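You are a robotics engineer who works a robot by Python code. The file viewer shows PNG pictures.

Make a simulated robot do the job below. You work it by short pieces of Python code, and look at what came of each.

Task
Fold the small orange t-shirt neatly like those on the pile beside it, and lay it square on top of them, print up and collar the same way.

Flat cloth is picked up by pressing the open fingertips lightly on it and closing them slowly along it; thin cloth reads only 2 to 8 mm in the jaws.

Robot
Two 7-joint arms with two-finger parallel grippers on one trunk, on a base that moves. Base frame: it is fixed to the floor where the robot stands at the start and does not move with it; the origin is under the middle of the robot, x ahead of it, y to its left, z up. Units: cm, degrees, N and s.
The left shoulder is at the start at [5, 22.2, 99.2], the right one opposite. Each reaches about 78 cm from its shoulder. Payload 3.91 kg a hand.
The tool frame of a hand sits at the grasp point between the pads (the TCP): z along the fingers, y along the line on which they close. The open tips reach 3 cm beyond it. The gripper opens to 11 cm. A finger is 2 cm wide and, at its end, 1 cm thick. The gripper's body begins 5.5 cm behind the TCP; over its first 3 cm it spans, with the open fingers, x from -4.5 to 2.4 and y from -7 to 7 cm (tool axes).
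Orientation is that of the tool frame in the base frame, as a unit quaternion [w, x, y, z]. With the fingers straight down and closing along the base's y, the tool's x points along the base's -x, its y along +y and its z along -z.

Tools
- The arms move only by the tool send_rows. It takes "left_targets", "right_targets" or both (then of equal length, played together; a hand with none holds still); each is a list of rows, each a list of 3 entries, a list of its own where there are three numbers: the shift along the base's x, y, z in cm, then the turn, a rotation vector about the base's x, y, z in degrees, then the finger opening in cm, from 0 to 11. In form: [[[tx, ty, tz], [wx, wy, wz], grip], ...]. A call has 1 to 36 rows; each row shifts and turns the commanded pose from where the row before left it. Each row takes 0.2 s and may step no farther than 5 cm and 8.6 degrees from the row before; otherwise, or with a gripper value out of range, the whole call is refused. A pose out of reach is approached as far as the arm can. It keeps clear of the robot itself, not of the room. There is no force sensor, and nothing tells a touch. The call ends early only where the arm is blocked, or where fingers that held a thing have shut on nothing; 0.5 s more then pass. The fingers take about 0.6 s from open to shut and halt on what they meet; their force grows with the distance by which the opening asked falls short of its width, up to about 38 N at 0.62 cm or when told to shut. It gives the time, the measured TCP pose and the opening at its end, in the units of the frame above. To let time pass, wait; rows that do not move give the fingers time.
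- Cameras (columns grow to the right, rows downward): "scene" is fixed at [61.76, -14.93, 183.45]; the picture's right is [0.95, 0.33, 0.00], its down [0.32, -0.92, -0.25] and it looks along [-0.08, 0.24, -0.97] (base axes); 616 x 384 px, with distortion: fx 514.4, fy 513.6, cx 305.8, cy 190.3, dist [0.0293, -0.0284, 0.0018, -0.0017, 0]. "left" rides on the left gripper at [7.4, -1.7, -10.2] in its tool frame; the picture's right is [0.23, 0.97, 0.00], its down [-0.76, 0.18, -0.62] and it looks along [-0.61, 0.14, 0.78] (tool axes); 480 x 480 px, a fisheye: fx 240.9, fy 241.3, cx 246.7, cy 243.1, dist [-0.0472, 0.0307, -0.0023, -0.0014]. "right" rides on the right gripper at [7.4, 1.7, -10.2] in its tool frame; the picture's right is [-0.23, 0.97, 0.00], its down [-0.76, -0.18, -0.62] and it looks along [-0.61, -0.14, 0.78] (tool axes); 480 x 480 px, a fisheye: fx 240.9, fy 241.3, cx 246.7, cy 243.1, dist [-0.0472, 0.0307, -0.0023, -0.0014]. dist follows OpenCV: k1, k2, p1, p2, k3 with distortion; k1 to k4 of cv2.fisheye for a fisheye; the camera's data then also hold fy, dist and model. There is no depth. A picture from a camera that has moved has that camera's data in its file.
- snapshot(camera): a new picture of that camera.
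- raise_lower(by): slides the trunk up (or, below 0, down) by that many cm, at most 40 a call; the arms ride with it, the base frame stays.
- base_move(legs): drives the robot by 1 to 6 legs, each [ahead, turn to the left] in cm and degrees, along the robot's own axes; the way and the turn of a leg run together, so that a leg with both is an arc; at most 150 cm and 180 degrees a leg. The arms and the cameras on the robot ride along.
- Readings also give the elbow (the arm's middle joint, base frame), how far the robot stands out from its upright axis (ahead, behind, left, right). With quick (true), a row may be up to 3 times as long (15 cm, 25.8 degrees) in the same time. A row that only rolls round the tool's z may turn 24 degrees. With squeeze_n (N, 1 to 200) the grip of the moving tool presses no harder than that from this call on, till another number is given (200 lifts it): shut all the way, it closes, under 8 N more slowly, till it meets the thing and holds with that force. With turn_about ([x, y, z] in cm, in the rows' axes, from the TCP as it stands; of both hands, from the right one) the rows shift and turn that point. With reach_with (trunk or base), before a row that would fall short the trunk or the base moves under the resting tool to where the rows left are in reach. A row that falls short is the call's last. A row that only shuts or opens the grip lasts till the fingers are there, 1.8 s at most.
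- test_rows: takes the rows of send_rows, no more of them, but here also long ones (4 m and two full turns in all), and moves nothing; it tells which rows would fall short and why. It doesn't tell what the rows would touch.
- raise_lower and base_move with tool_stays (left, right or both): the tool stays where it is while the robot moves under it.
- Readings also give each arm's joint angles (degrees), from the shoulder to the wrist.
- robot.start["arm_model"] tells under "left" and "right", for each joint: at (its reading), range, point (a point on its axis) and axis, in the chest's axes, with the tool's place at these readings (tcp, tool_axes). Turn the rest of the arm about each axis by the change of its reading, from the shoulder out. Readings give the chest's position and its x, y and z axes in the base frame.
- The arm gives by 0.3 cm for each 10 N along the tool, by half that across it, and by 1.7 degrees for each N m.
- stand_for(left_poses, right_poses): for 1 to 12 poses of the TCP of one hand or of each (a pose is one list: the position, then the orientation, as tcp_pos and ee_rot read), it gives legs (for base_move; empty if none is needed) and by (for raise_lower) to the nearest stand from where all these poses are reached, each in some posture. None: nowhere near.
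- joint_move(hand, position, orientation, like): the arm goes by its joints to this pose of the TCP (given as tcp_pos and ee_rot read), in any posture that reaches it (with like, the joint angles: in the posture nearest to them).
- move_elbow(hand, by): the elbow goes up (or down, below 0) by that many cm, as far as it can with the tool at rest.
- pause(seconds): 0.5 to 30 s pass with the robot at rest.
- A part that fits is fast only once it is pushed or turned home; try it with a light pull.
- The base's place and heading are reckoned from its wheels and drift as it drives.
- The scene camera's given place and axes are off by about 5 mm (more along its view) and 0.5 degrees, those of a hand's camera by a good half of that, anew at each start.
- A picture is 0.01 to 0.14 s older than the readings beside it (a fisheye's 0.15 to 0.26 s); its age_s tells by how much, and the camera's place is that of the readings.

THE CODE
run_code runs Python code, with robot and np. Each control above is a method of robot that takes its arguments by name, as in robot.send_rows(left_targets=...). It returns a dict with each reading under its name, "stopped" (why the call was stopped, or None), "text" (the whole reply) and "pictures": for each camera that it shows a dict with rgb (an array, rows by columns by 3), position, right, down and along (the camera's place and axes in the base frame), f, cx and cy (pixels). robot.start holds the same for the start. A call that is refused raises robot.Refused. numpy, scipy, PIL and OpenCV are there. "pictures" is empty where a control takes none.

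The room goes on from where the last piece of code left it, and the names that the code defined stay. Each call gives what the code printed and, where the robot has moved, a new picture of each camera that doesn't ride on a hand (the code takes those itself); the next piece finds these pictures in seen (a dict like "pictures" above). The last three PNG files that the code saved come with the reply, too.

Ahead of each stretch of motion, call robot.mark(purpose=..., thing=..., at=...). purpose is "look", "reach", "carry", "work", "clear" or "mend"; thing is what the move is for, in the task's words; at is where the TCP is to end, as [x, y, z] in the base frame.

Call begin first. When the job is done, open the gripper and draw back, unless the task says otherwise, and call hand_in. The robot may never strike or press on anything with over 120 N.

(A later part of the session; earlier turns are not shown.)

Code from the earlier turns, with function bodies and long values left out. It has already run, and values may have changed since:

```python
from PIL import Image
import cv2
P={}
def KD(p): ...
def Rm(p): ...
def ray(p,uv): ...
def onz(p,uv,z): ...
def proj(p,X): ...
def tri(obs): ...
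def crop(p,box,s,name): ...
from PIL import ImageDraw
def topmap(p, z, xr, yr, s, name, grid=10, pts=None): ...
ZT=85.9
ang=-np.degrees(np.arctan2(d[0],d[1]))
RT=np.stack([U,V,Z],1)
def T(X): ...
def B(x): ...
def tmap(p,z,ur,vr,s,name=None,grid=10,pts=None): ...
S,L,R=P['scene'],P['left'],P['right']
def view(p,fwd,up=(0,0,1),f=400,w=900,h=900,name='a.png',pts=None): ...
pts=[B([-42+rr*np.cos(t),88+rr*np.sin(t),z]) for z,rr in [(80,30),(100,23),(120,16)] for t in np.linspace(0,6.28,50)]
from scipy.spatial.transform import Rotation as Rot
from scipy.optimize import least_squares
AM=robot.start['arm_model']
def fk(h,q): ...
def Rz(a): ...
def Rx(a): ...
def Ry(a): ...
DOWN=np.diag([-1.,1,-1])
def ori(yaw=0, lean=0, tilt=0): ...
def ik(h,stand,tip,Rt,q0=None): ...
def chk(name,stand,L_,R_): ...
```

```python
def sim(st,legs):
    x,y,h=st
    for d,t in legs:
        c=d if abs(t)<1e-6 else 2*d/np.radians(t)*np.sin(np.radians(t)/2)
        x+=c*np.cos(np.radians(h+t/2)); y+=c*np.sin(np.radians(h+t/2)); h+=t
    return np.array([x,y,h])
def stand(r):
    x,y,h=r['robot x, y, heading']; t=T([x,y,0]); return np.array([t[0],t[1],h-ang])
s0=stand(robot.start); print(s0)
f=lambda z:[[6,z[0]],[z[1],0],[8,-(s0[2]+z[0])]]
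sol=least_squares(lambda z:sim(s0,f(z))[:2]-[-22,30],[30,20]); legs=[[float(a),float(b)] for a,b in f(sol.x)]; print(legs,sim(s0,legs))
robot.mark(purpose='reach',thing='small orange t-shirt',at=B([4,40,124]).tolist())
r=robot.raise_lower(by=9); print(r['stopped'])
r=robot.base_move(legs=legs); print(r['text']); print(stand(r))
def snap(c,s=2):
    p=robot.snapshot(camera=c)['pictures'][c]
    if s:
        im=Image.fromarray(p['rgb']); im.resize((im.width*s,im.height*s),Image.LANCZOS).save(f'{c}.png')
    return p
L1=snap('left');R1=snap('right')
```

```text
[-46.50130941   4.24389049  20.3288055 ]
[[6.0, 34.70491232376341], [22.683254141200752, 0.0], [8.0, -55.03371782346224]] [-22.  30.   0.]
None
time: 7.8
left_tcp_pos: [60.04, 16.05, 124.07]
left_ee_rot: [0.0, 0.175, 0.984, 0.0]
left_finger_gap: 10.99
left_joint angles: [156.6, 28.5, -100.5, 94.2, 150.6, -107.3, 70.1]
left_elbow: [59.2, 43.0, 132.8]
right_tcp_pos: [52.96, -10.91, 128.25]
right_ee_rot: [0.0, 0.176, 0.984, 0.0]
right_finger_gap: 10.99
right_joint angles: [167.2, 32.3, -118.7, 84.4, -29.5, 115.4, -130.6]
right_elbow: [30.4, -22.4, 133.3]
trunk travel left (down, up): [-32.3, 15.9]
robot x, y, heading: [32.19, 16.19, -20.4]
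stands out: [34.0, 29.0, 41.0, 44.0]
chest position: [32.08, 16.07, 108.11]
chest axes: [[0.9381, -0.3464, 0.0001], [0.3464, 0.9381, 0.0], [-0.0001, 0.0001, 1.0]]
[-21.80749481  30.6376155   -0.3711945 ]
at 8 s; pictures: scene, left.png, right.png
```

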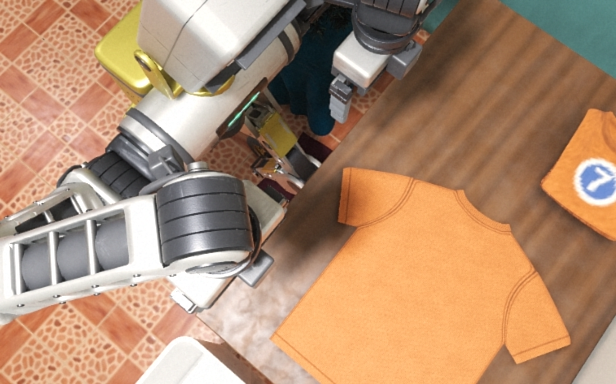

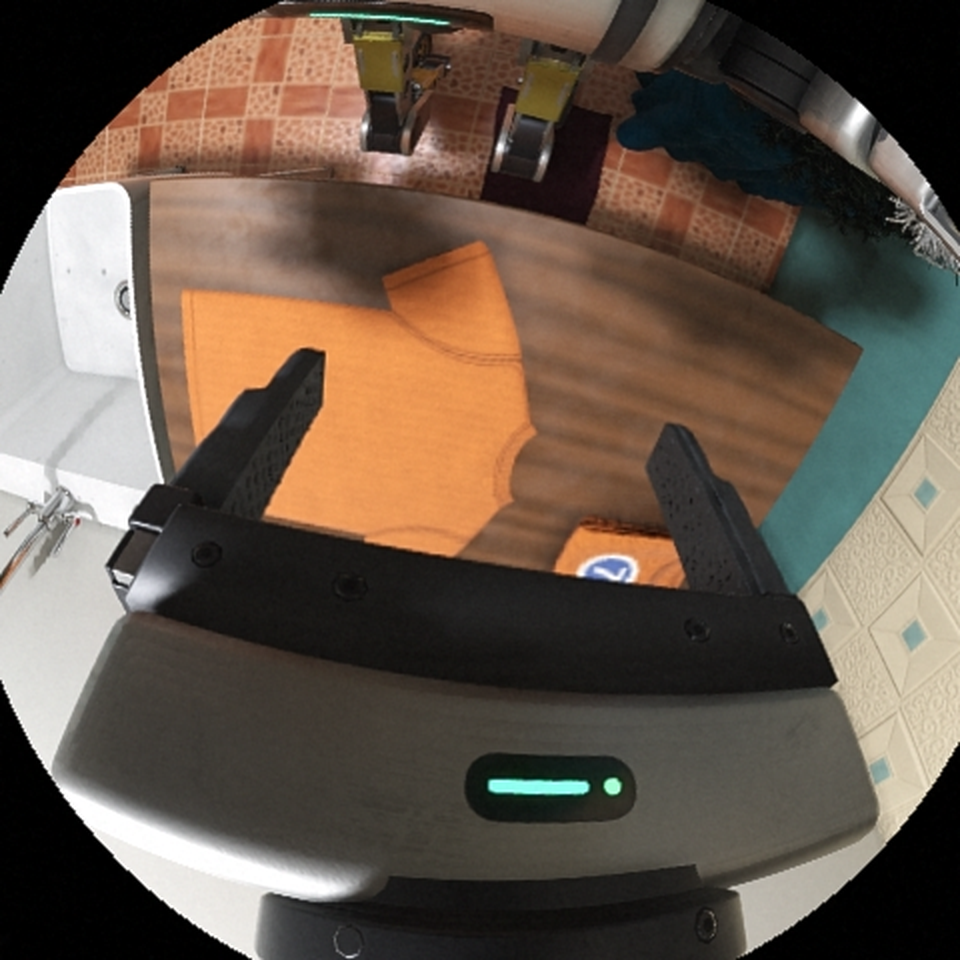

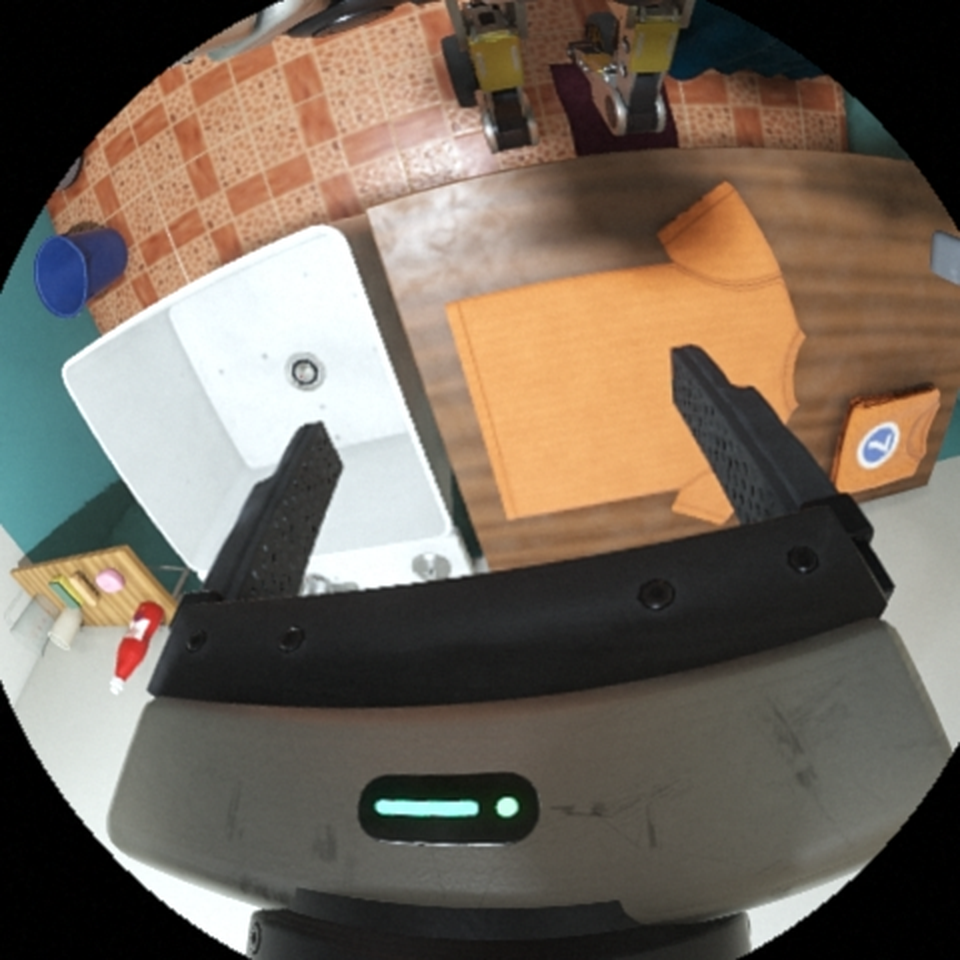

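```python
S1=seen['scene']
tmap(L1,ZT,(-5,65),(-5,95),10,'a.png',grid=5)
tmap(R1,ZT,(-5,65),(-5,95),10,'b.png',grid=5)
a_=Image.fromarray(R1['rgb']).crop((405,180,480,260)).resize((750,800),Image.BICUBIC)
b_=Image.fromarray(L1['rgb']).crop((270,245,350,305)).resize((800,600),Image.BICUBIC)
c_=Image.new('RGB',(1550,800)); c_.paste(a_,(0,0)); c_.paste(b_,(750,0)); c_.save('c.png')
def blue(p,box):
    im=p['rgb'][box[1]:box[3],box[0]:box[2]].astype(int); m=((im[...,2]>im[...,0]+15)).astype(np.uint8)
    ys,xs=np.nonzero(m); e=cv2.fitEllipse(cv2.convexHull(np.c_[xs,ys].astype(np.float32))); return np.array(e[0])+box[:2]
bs=blue(S1,(570,150,616,210)); br=blue(R1,(425,205,455,240)); print(bs,br)
X,e=tri([(S1,bs),(R1,br)]); print(T(X),e)
```

```text
[597.77852821 181.64608955] [438.59512901 222.0603199 ]
[43.17063974 66.25865444 89.49473239] [0.1, 0.1]
at 8 s; pictures: a.png, b.png, c.png
```

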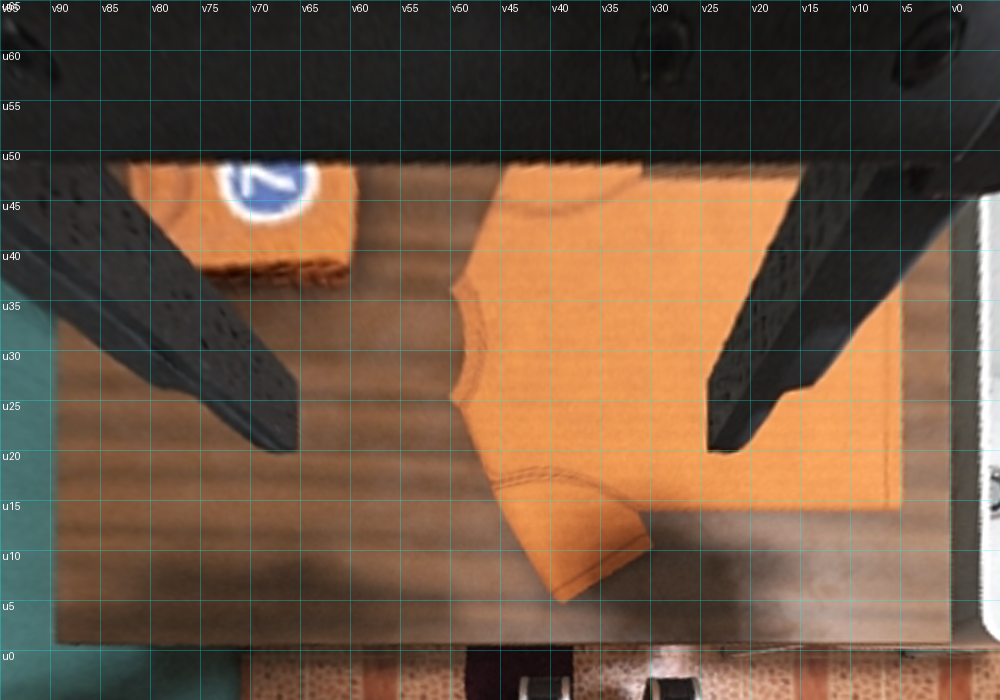

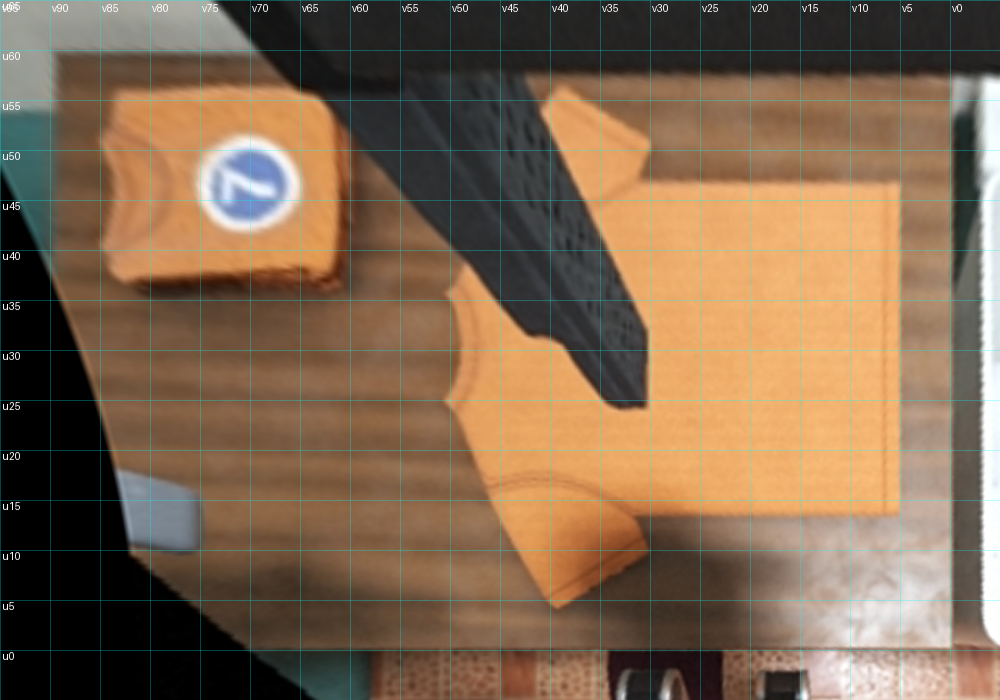

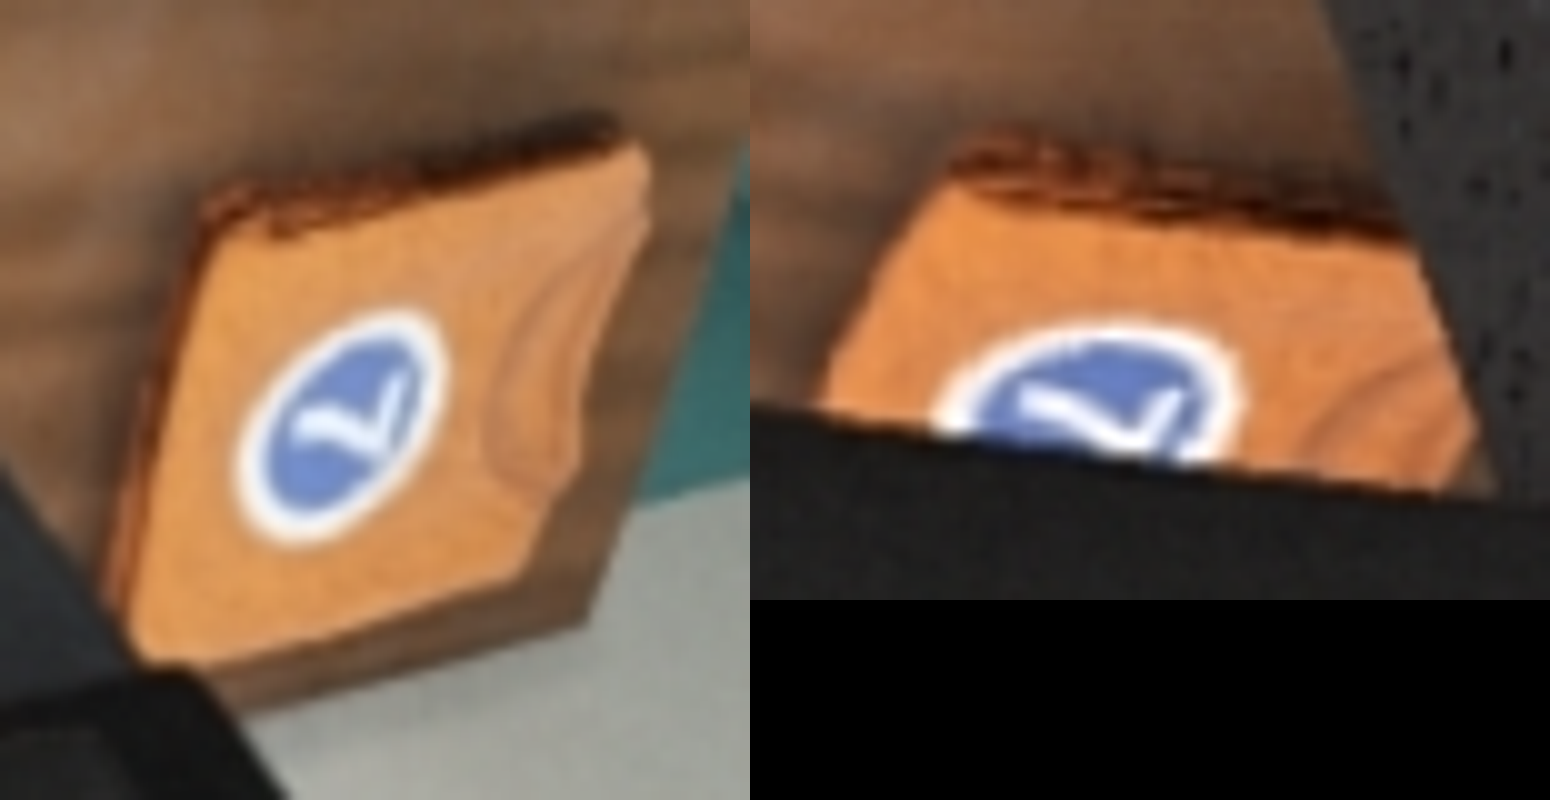

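```python
ims=[tmap(p,89.3,(28,58),(52,86),17,grid=5) for p in (S1,R1,L1)]
c_=Image.new('RGB',(sum(i.width for i in ims),ims[0].height)); x=0
for i in ims: c_.paste(i,(x,0)); x+=i.width
c_.save('a.png')
# cloth outline in table axes from each camera
def omask(rgb):
    f=rgb.astype(float); return (f[...,0]>170)&(f[...,0]-f[...,2]>85)
def edge_u(p,v0,v1,u0,u1,z=ZT):
    im=np.array(tmap(p,z,(u0,u1),(v0,v1),20,grid=0)).astype(float); g=(im[...,0]-im[...,2]).mean(1); d=np.abs(np.gradient(g)); w=np.clip(d-0.3*d.max(),0,None)
    return round(u1-(w*np.arange(len(g))).sum()/w.sum()/20,2)
def edge_v(p,v0,v1,u0,u1,z=ZT):
    im=np.array(tmap(p,z,(u0,u1),(v0,v1),20,grid=0)).astype(float); g=(im[...,0]-im[...,2]).mean(0); d=np.abs(np.gradient(g)); w=np.clip(d-0.3*d.max(),0,None)
    return round(v1-(w*np.arange(len(g))).sum()/w.sum()/20,2)
for n,p in (('S',S),('L1',L1),('R1',R1)):
    print(n,'near',edge_u(p,7,12,11.5,15.5),edge_u(p,22,28,11.5,15.5),'far',edge_u(p,23,28,45,49),'hem',edge_v(p,3.5,7,15,20),'collar',edge_v(p,47.9,51,28.5,31.5))
```

```text
S near 13.13 13.13 far 46.63 hem 5.13 collar 48.9
L1 near 13.98 14.01 far 47.64 hem 4.81 collar 48.6
R1 near 13.46 13.54 far 46.74 hem 5.05 collar 49.03
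at 8 s; pictures: a.png
```

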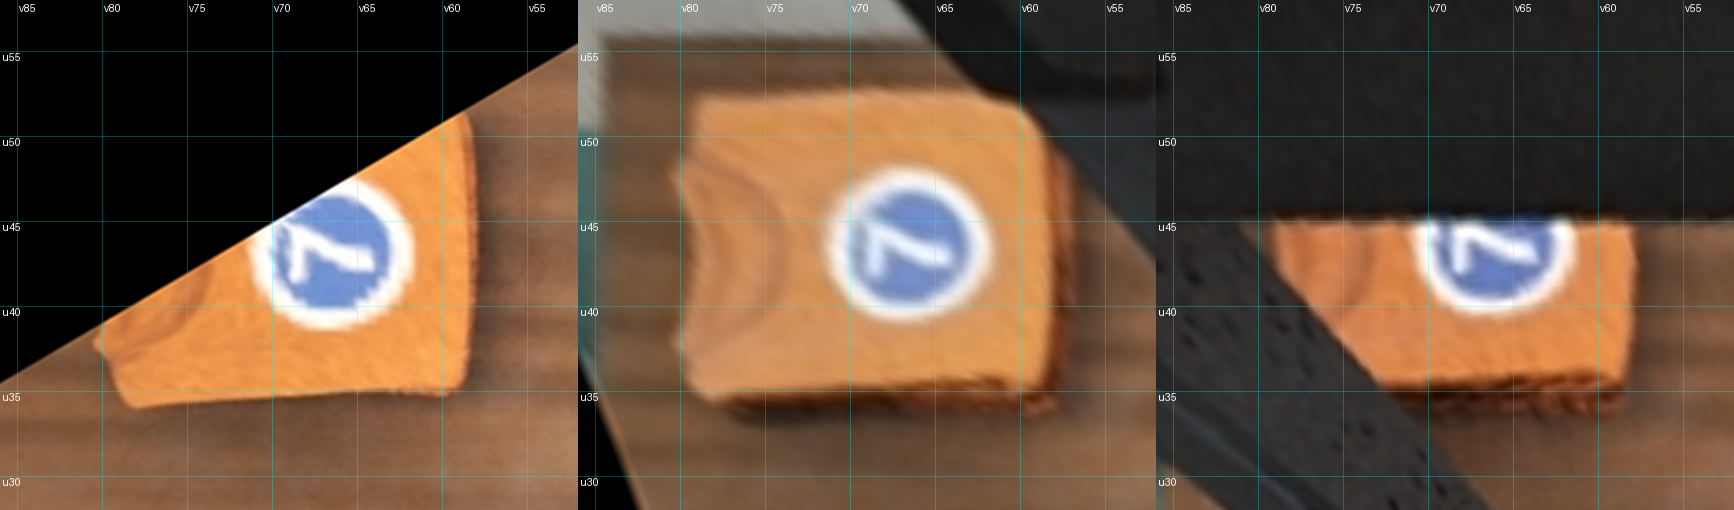

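```python
from scipy.spatial.transform import Slerp
from scipy.interpolate import PchipInterpolator
def q2R(q): return Rot.from_quat([q[1],q[2],q[3],q[0]]).as_matrix()
def meas(r,h):
    Rb=q2R(r[h+'_ee_rot']); Rt=RT.T@Rb; tip=T(r[h+'_tcp_pos'])+3*Rt[:,2]; return tip,Rt,r[h+'_finger_gap']
CMD={}
def sync(r,hs=('left','right'),keepg=True):
    for h in hs:
        t,Rt,g=meas(r,h); CMD[h]=(t,Rt,CMD[h][2] if (keepg and h in CMD) else g)
sync(r); LAST=r
def path(h,wps,n,ease=True):
    # wps: list of (frac, tip, R, grip); smooth through them, n rows
    t0,R0,g0=CMD[h]; fr=[0]+[w[0] for w in wps]
    Pp=PchipInterpolator(fr,np.array([t0]+[np.array(w[1],float) for w in wps]))
    sl=Slerp(fr,Rot.from_matrix([R0]+[w[2] for w in wps])); gs=[g0]+[w[3] for w in wps]
    s=np.arange(1,n+1)/n
    if ease: s=0.4*s+0.6*(1-np.cos(np.pi*s))/2
    s=np.clip(s,0,1)
    return [(Pp(x),sl(x).as_matrix(),float(np.interp(x,fr,gs))) for x in s]
def rows(h,poses):
    t0,R0,_=CMD[h]; out=[]
    for t,Rr,g in poses:
        d=RT@((np.array(t)-3*Rr[:,2])-(t0-3*R0[:,2])); w=RT@Rot.from_matrix(Rr@R0.T).as_rotvec(degrees=True)
        out.append([d.round(4).tolist(),w.round(4).tolist(),round(float(np.clip(g,0,11)),2)]); t0,R0=np.array(t),Rr
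    return out
def args(Lp,Rp):
    k={}
    if Lp: k['left_targets']=rows('left',Lp)
    if Rp: k['right_targets']=rows('right',Rp)
    return k
def test(Lp=None,Rp=None): print(robot.test_rows(**args(Lp,Rp))['text'])
def show(r):
    for h in('left','right'):
        t,Rt,g=meas(r,h); print(h,'tip',t.round(2),'err',(t-CMD[h][0]).round(2),'rot',np.degrees(Rot.from_matrix(Rt@CMD[h][1].T).magnitude()).round(1),'gap',g,'q',r[h+'_joint angles'],'elb',T(r[h+'_elbow']).round(0))
    print('stopped',r['stopped'],'t',r['time'],'chest',T(r['chest position']).round(1))
def go(Lp=None,Rp=None,**kw):
    global LAST
    r=robot.send_rows(**args(Lp,Rp),**kw); LAST=r
    if Lp: CMD['left']=(np.array(Lp[-1][0],float),Lp[-1][1],Lp[-1][2])
    if Rp: CMD['right']=(np.array(Rp[-1][0],float),Rp[-1][1],Rp[-1][2])
    show(r)
    if r['stopped']: print(r['text'])
    return r
def mark(p,tip,thing='small orange t-shirt'): robot.mark(purpose=p,thing=thing,at=(B(tip)+[0,0,3]).round(1).tolist())
O90=ori(-90)
Lp=path('left',[(1,(7.6,37.5,90),O90,3.2)],15); Rp=path('right',[(1,(15.7,7.2,90),O90,3.2)],15)
test(Lp,Rp)
```

```text
every row is in reach
at 8 s; pictures: scene
```

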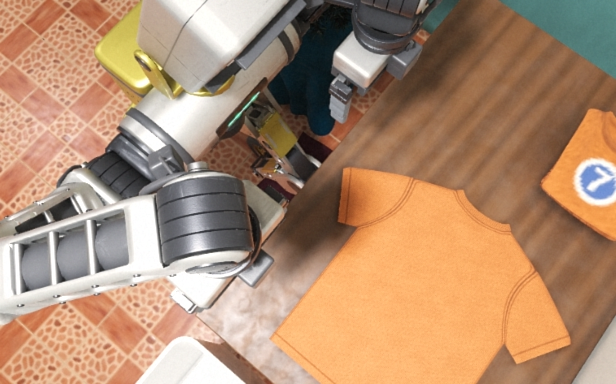

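```python
mark('reach',(7.6,37.5,90))
r=go(Lp,Rp)
L2=snap('left');R2=snap('right')
```

```text
left tip [ 7.59 37.46 90.03] err [-0.01 -0.04  0.03] rot 0.2 gap 3.2 q [114.1, 29.5, -104.4, 128.7, 105.3, -75.8, 4.7] elb [  8.  66. 119.]
right tip [15.69  7.21 89.93] err [-0.01  0.01 -0.07] rot 0.1 gap 3.2 q [125.1, 55.1, -124.1, 119.6, -74.9, 77.3, -33.2] elb [ -1. -15. 118.]
stopped None t 11.2 chest [-21.9  30.5 108.1]
at 11 s; pictures: scene, left.png, right.png
```

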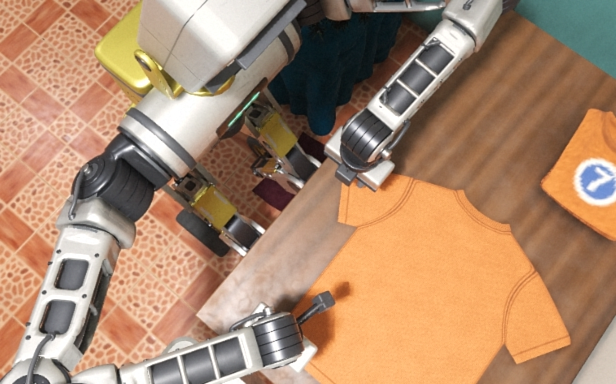

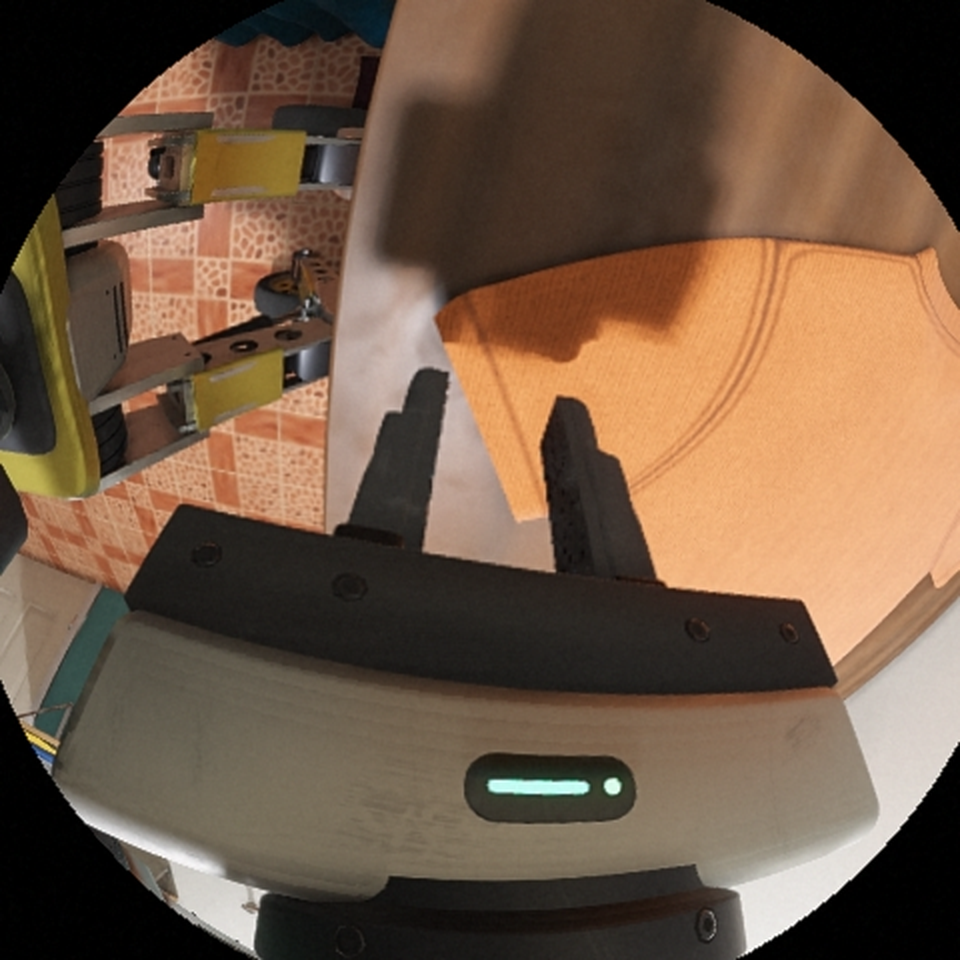

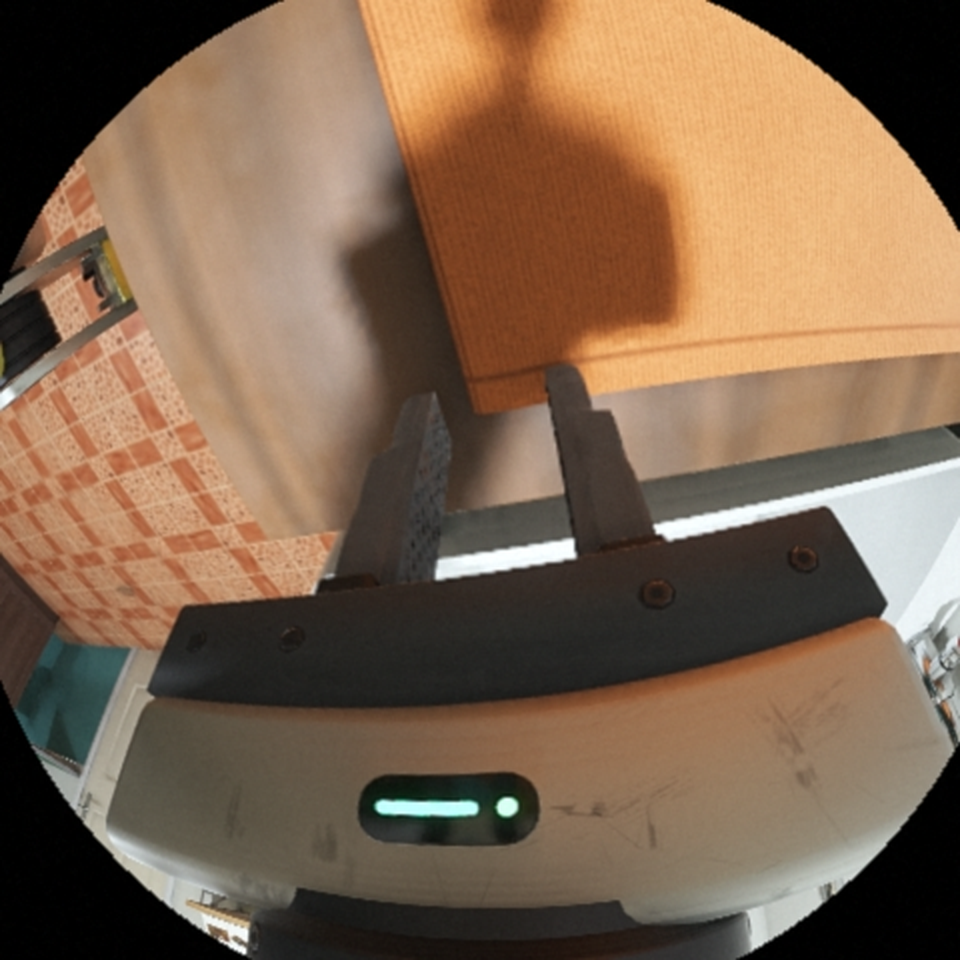

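```python
def px(x,y): return (x/2-.25,y/2-.25)
for n,o in {'tip':[(L2,px(435,316)),(R1,px(727,182)),(L1,px(484,241))],
 'tipLL':[(L2,px(435,316)),(L1,px(484,241))],
 'low':[(L2,px(517,520)),(R1,px(658,234)),(L1,px(383,277))],
 'collar':[(L2,px(932,249)),(R1,px(805,336)),(L1,px(537,430))],
 'hem':[(R2,px(477,414)),(R1,px(446,304)),(L1,px(181,291))],
 'hemRR':[(R2,px(477,414)),(R1,px(446,304))]}.items():
    X,e=tri(o); print(n,T(X).round(2),e)
for z in (85.5,85.9,86.3):
    print(z,T(onz(L2,[px(435,316),px(517,520),px(932,249)],z)).round(2)[:,:2].tolist(),T(onz(R2,[px(477,414),px(358,2)],z)).round(2)[:,:2].tolist())
# finger tips as seen against the model
for h,p in(('left',L2),('right',R2)):
    t,Rt,g=meas(r,h); pts=[B(t+Rt@np.array([x,y,0])) for x in(1,) for y in(-g/2-1,-g/2,g/2,g/2+1)]
    print(h,(proj(p,pts)*2).round(0).tolist())
# pelvis front
for n,o in {'pelvisR':[(L2,px(95,490)),(R2,px(5,370))]}.items():
    X,e=tri(o); print(n,T(X).round(2),e)
for uv in [px(100,470),px(60,210),px(130,290),px(15,400)]:
    print([T(onz(L2,uv,z)[0]).round(1).tolist() for z in (75,80,86,92)])
```

```text
tip [ 4.62 39.15 86.61] [0.41, 0.35, 0.06]
tipLL [ 4.81 39.05 86.22] [0.22, 0.22]
low [10.13 30.05 86.48] [0.27, 0.32, 0.14]
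collar [24.26 49.65 87.27] [0.12, 0.05, 0.16]
hem [14.13  5.05 85.74] [0.29, 0.52, 0.31]
hemRR [14.09  4.91 84.97] [0.34, 0.34]
85.5 [[4.96, 38.69], [10.65, 29.26], [26.33, 50.05]] [[14.38, 4.9], [14.47, 22.42]]
85.9 [[4.98, 38.83], [10.54, 29.61], [25.87, 49.93]] [[14.45, 5.12], [14.54, 22.25]]
86.3 [[5.0, 38.96], [10.43, 29.96], [25.41, 49.81]] [[14.52, 5.34], [14.61, 22.07]]
left [[418.0, 368.0], [450.0, 374.0], [552.0, 396.0], [582.0, 403.0]]
right [[407.0, 404.0], [437.0, 397.0], [538.0, 376.0], [571.0, 370.0]]
pelvisR [-24.55  17.22  78.57] [0.05, 0.05]
[[-26.9, 16.3, 75.0], [-21.1, 21.4, 80.0], [-14.2, 27.4, 86.0], [-7.2, 33.4, 92.0]]
[[-26.2, 41.1, 75.0], [-20.5, 41.8, 80.0], [-13.7, 42.5, 86.0], [-6.9, 43.3, 92.0]]
[[-18.7, 34.6, 75.0], [-14.4, 36.4, 80.0], [-9.2, 38.6, 86.0], [-3.9, 40.7, 92.0]]
[[-38.3, 22.9, 75.0], [-30.5, 26.8, 80.0], [-21.1, 31.4, 86.0], [-11.8, 36.1, 92.0]]
at 11 s; pictures: none, as the robot has not moved
```

```python
def sub(p,uv,w=3):
    f=p['rgb'].astype(np.float32); g=cv2.GaussianBlur(f[...,0]*1.0-0.5*f[...,2],(0,0),0.7)
    c=np.array([[uv]],np.float32); c2=cv2.cornerSubPix(g,c.copy(),(w,w),(-1,-1),(3,50,0.005))
    return c2[0,0] if np.linalg.norm(c2-c)<2 else c[0,0]
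OB={'tip':{'S':px(686,336),'L1':px(484,241),'R1':px(727,182),'L2':px(435,316)},
'low':{'S':px(676,444),'L1':px(383,277),'R1':px(658,234),'L2':px(517,520)},
'pit':{'S':px(716,454),'L1':px(394,309),'R1':px(672,263)},
'cn':{'S':px(927,379),'L1':px(537,430),'R1':px(805,336),'L2':px(932,249)},
'cf':{'S':px(1020,448),'L1':px(514,501),'R1':px(798,408)},
'hem':{'S':px(541,677),'L1':px(181,291),'R1':px(446,304),'R2':px(477,414)},
'ftip':{'S':px(1141,689),'R1':px(722,524)},
'flow':{'S':px(1032,727),'R1':px(672,511)},
'tc':{'S':px(391,629),'L1':px(150,181),'R1':px(367,208),'R2':px(268,539)}}
PI={'S':S,'L1':L1,'R1':R1,'L2':L2,'R2':R2}
OBS=[(k,c,sub(PI[c],uv) if k!='tc' else np.array(uv)) for k,d in OB.items() for c,uv in d.items()]
def adj(p,e):
    Rr=Rm(p); R2_=Rr@Rot.from_rotvec(e[:3],degrees=True).as_matrix(); q=dict(p); q['position']=p['position']+Rr@e[3:6]
    q['right'],q['down'],q['along']=R2_.T; return q
keys=list(OB)
x0=np.r_[np.zeros(18),86.0,np.concatenate([onz(S,OB[k]['S'],86)[0][:2] for k in keys])]
def res(x):
    o=[]
    for k,c,uv in OBS:
        i=keys.index(k); X=np.r_[x[19+2*i:21+2*i],x[18]-(0.2 if k=='tc' else 0)]
        e=x[{'S':0,'L':6,'R':12}[c[0]]:][:6]; o+=list((proj(adj(PI[c],e),X)[0]-uv)/(1.0 if k=='tc' else 0.6))
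    return np.r_[o,x[:3]/0.6,x[3:6]/1.0,x[6:9]/0.25,x[9:12]/0.2,x[12:15]/0.25,x[15:18]/0.2]
s=least_squares(res,x0); x=s.x; print(x[:18].reshape(3,6).round(2),x[18]); C=np.linalg.inv(s.jac.T@s.jac); print('sd z',np.sqrt(C[18,18]),'rms',np.sqrt(np.mean(s.fun[:2*len(OBS)]**2)))
for i,k in enumerate(keys): print(k,T(np.r_[x[19+2*i:21+2*i],0])[:2].round(2))
for (k,c,uv),e in zip(OBS,s.fun[:2*len(OBS)].reshape(-1,2)):
    if np.abs(e).max()>1.5: print(k,c,e.round(1))
CAL={'scene':x[:6],'left':x[6:12],'right':x[12:18]}
```

```text
[[-0.33  0.16  0.16  0.25  0.27  0.24]
 [-0.11 -0.09 -0.1  -0.17 -0.02 -0.05]
 [-0.27 -0.17 -0.07 -0.14  0.25  0.21]] 86.04066533055824
sd z 0.1844644756517249 rms 0.5460264598191443
tip [ 4.76 38.81]
low [10.28 29.63]
pit [13.9  31.17]
cn [25.35 49.89]
cf [36.13 49.78]
hem [14.16  4.86]
ftip [56.76 38.39]
flow [51.05 29.4 ]
tc [ 0.73 -0.19]
at 11 s; pictures: none, as the robot has not moved
```

```python
def snap(c,s=2):
    p=robot.snapshot(camera=c)['pictures'][c]
    if s:
        im=Image.fromarray(p['rgb']); im.resize((im.width*s,im.height*s),Image.LANCZOS).save(f'{c}.png')
    return adj(p,CAL[c])
def both(box=(120,90,360,300),s=4):
    a=snap('left',0);b=snap('right',0); w,h=(box[2]-box[0])*s,(box[3]-box[1])*s
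    c=Image.new('RGB',(2*w,h))
    for i,p in enumerate((a,b)): c.paste(Image.fromarray(p['rgb']).crop(box).resize((w,h),Image.BICUBIC),(i*w,0))
    c.save('hands.png'); return a,b
mark('reach',(8.1,37.3,85.7))
Lp=path('left',[(.6,(8.1,37.3,86.8),O90,3.2),(1,(8.1,37.3,85.7),O90,3.2)],6); Rp=path('right',[(.6,(16.5,6.8,86.8),O90,3.2),(1,(16.5,6.8,85.7),O90,3.2)],6)
r=go(Lp,Rp); L3,R3=both()
```

```text
left tip [ 8.11 37.25 86.18] err [ 0.01 -0.05  0.48] rot 0.2 gap 3.2 q [109.3, 28.0, -108.5, 127.9, 98.1, -72.6, 6.2] elb [  9.  65. 116.]
right tip [16.54  6.81 86.24] err [0.04 0.01 0.54] rot 0.4 gap 3.17 q [117.4, 55.4, -122.8, 118.2, -81.2, 74.5, -33.0] elb [ -0. -15. 116.]
stopped None t 12.6 chest [-22.   30.5 108.1]
at 13 s; pictures: scene, hands.png
```

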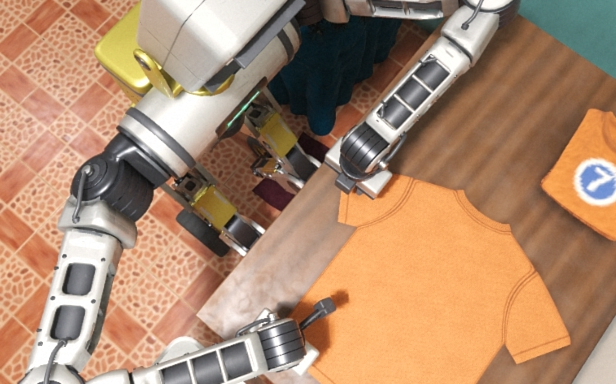

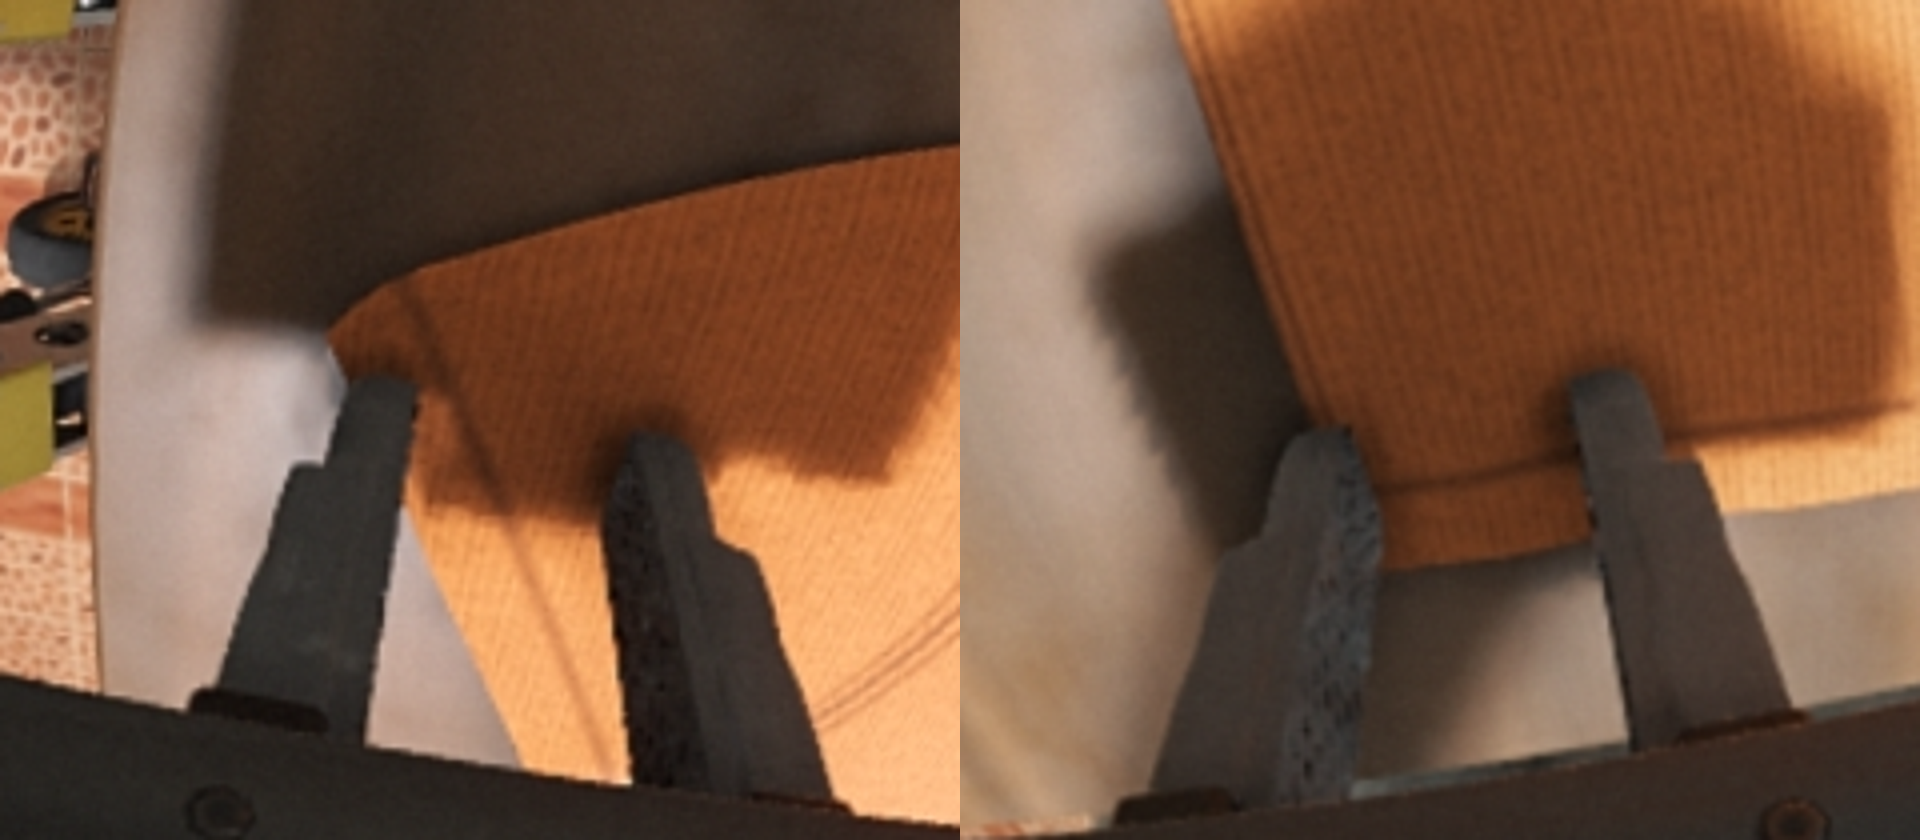

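```python
mark('work',(9.7,37.3,86.0))
r=go([((8.1,37.3,85.95),O90,3.2)],[((16.5,6.8,86.0),O90,3.2)])
```

```text
left tip [ 8.11 37.24 86.2 ] err [ 0.01 -0.06  0.25] rot 0.1 gap 3.2 q [109.3, 28.0, -108.3, 127.9, 98.4, -72.7, 6.1] elb [  9.  65. 116.]
right tip [16.55  6.81 86.26] err [0.05 0.01 0.26] rot 0.4 gap 3.17 q [117.5, 55.4, -122.8, 118.3, -81.1, 74.7, -33.0] elb [ -0. -15. 116.]
stopped None t 13.0 chest [-21.9  30.5 108.1]
at 13 s; pictures: scene
```

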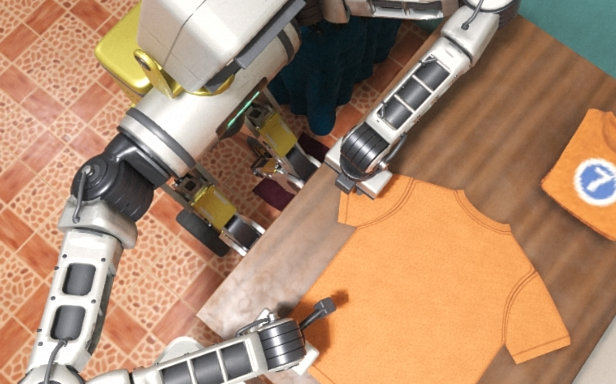

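```python
def pinch(h,dirv,n=7,frac=1.0):
    t,Rr,g=CMD[h]; out=[]
    for i in range(1,n+1):
        gi=g*(1-i/n); out.append((t+np.array(dirv,float)*frac*(g-max(gi,0.4))/2,Rr,gi))
    out.append(out[-1]); return out
r=go(pinch('left',(1,0,0)),pinch('right',(1,0,0))); L3,R3=both()
```

```text
left tip [ 9.36 37.22 86.21] err [-0.14 -0.08  0.26] rot 0.2 gap 0.49 q [108.8, 28.2, -108.3, 125.5, 98.6, -73.1, 3.5] elb [  9.  65. 116.]
right tip [17.87  6.81 86.27] err [-0.03  0.01  0.27] rot 0.4 gap 0.4 q [116.5, 54.0, -122.1, 115.2, -80.5, 74.5, -34.7] elb [  0. -15. 116.]
stopped None t 20.0 chest [-21.9  30.5 108.1]
at 20 s; pictures: scene, hands.png
```

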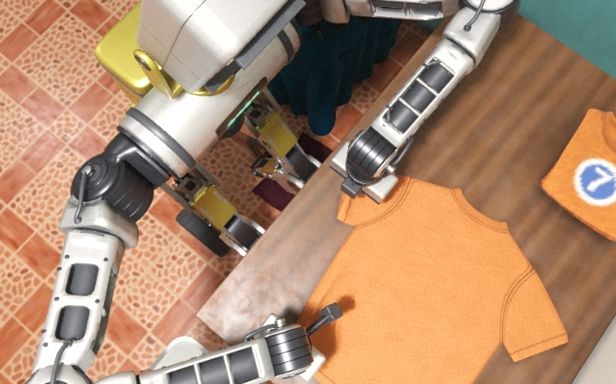

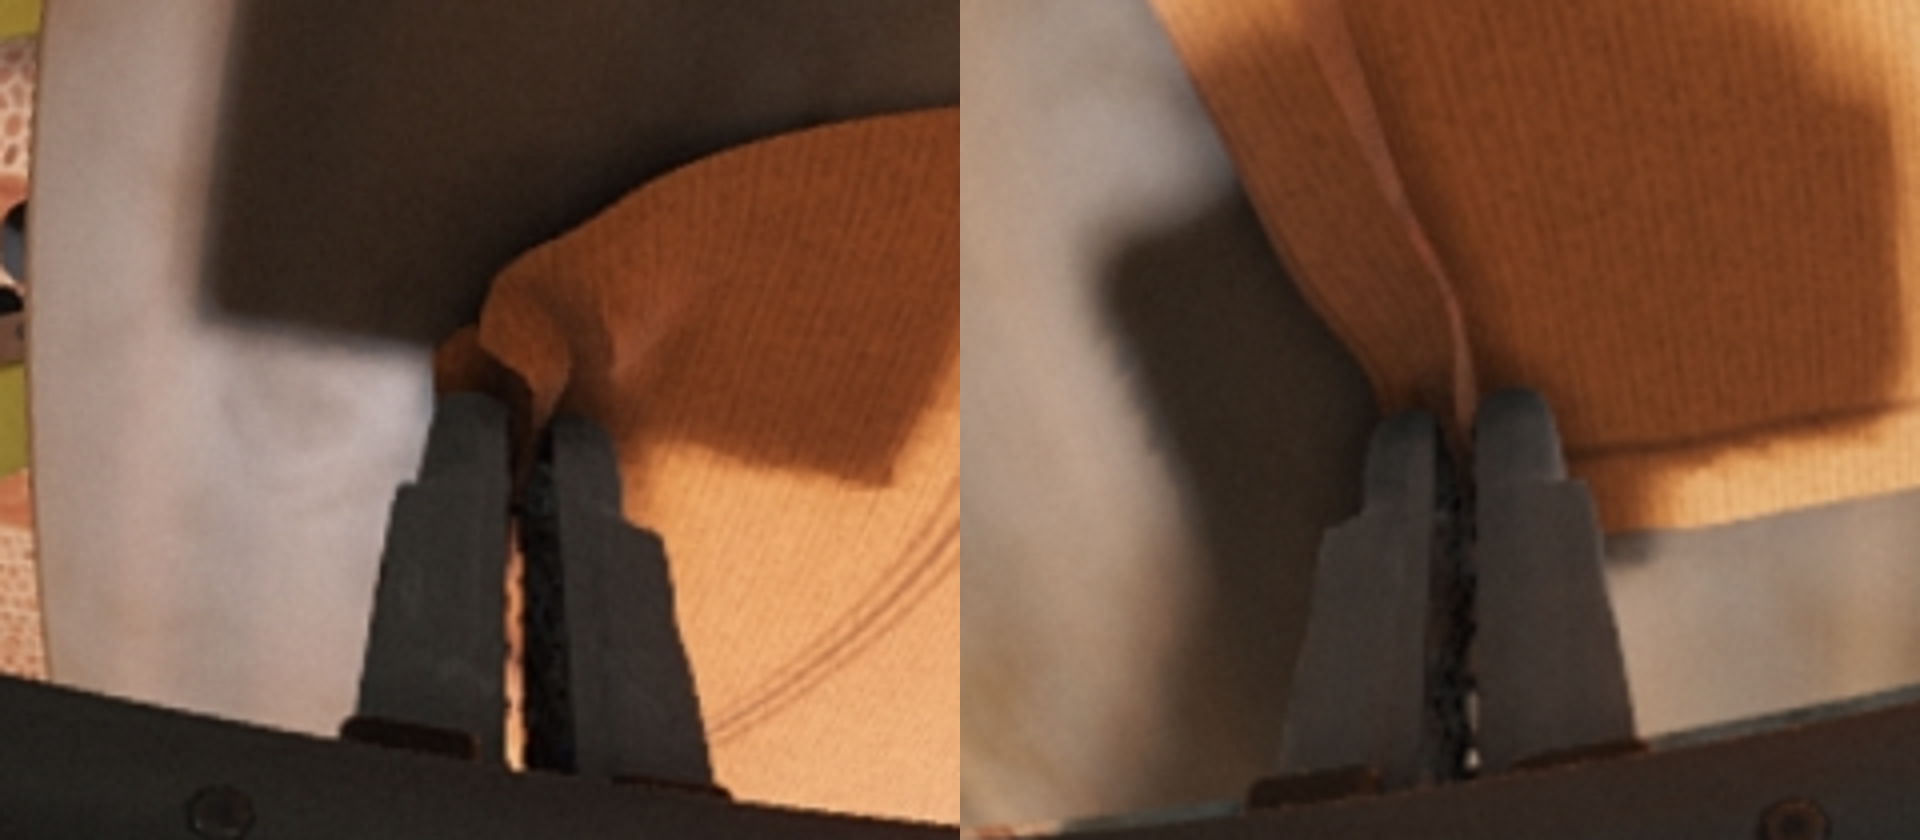

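```python
def scn():
    return adj(robot.snapshot(camera='scene')['pictures']['scene'],CAL['scene'])
S2=scn(); S0=adj(S,CAL['scene'])
for n,p in (('S0',S0),('S2',S2)):
    print(n,'near',edge_u(p,18,22,12,16.5),edge_u(p,25,29,12,16.5),'far',edge_u(p,23,28,45,49),'hem',edge_v(p,3.5,7,22,24),'collar',edge_v(p,47.5,51,29,32))
tmap(S2,86.1,(-5,62),(-2,62),14,'a.png',grid=5);
```

```text
S0 near 13.99 14.01 far 47.44 hem 4.82 collar 48.42
S2 near 14.46 13.79 far 46.96 hem 4.6 collar 48.33
at 20 s; pictures: a.png
```

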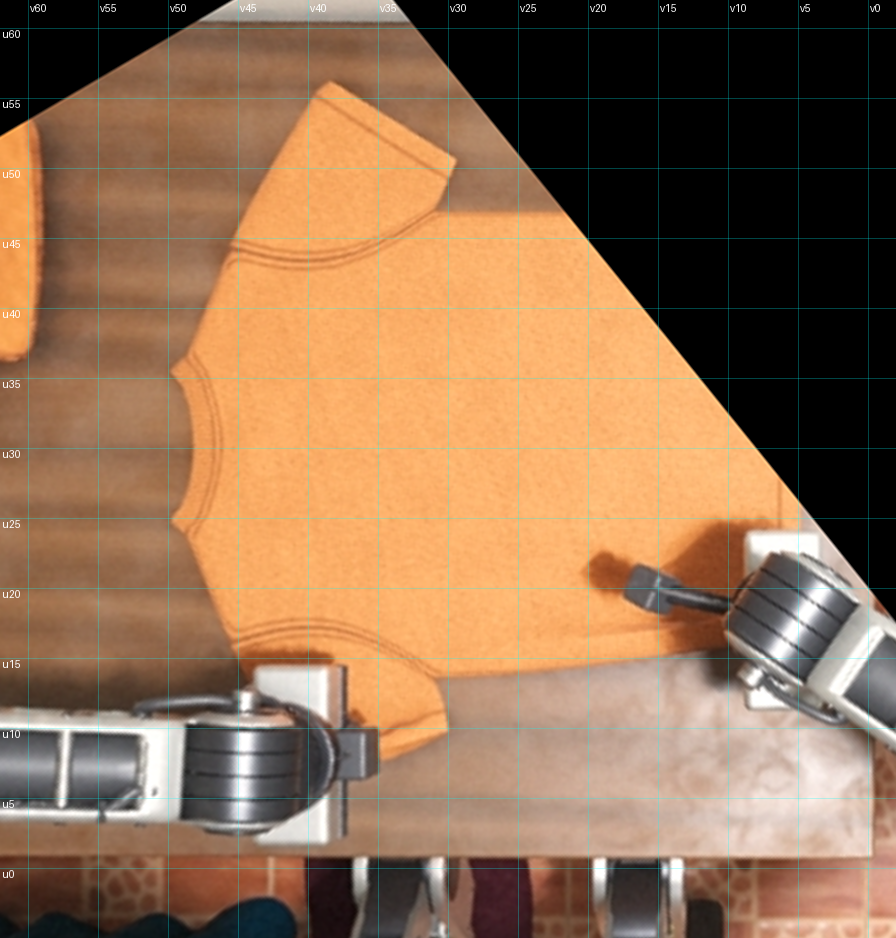

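```python
def arc(h,end,hgt,Rend,n,z0=None,v_=None):
    t0,R0,g=CMD[h]; t0=t0.copy()
    if z0 is not None: t0[2]=z0
    end=np.array(end,float); sl=Slerp([0,1],Rot.from_matrix([R0,Rend])); out=[]
    for i in range(1,n+1):
        s=i/n; s=0.55*s+0.45*(1-np.cos(np.pi*s))/2; ph=np.pi*s; w=(1-np.cos(ph))/2; w=0.8*w+0.2*s
        t=t0+(end-t0)*w; t[2]+=hgt*np.sin(ph); out.append((t,sl(s).as_matrix(),g))
    return out
Lp=arc('left',(32.6,37.2,87.1),9.3,ori(-90,-10,-17),18,86.2); Rp=arc('right',(24.2,6.8,87.1),3.0,ori(-90,0,-32),18,86.25)
test(Lp,Rp)
```

```text
every row is in reach
at 20 s; pictures: scene
```

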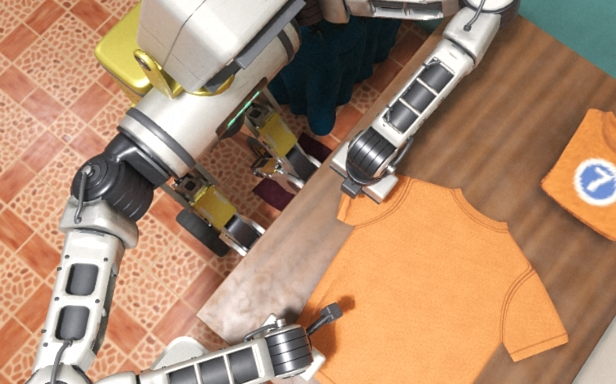

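```python
mark('work',(32.6,37.2,87.1))
r=go(Lp[:14],Rp[:14]); L3=snap('left');R3=snap('right'); S2=scn(); tmap(S2,86.3,(-5,62),(-2,62),14,'a.png',grid=5);
```

```text
left tip [30.38 37.2  91.89] err [-0.06 -0.01  0.02] rot 0.3 gap 0.49 q [101.0, 12.9, -102.1, 53.9, 119.5, -93.9, -48.7] elb [ 12.  57. 113.]
right tip [23.57  6.81 88.6 ] err [-0.04  0.01  0.01] rot 0.3 gap 0.36 q [105.8, 32.5, -117.9, 70.0, -56.9, 99.6, -58.5] elb [  8.  -6. 114.]
stopped None t 23.4 chest [-21.8  30.5 108. ]
at 24 s; pictures: scene, left.png, right.png, a.png
```

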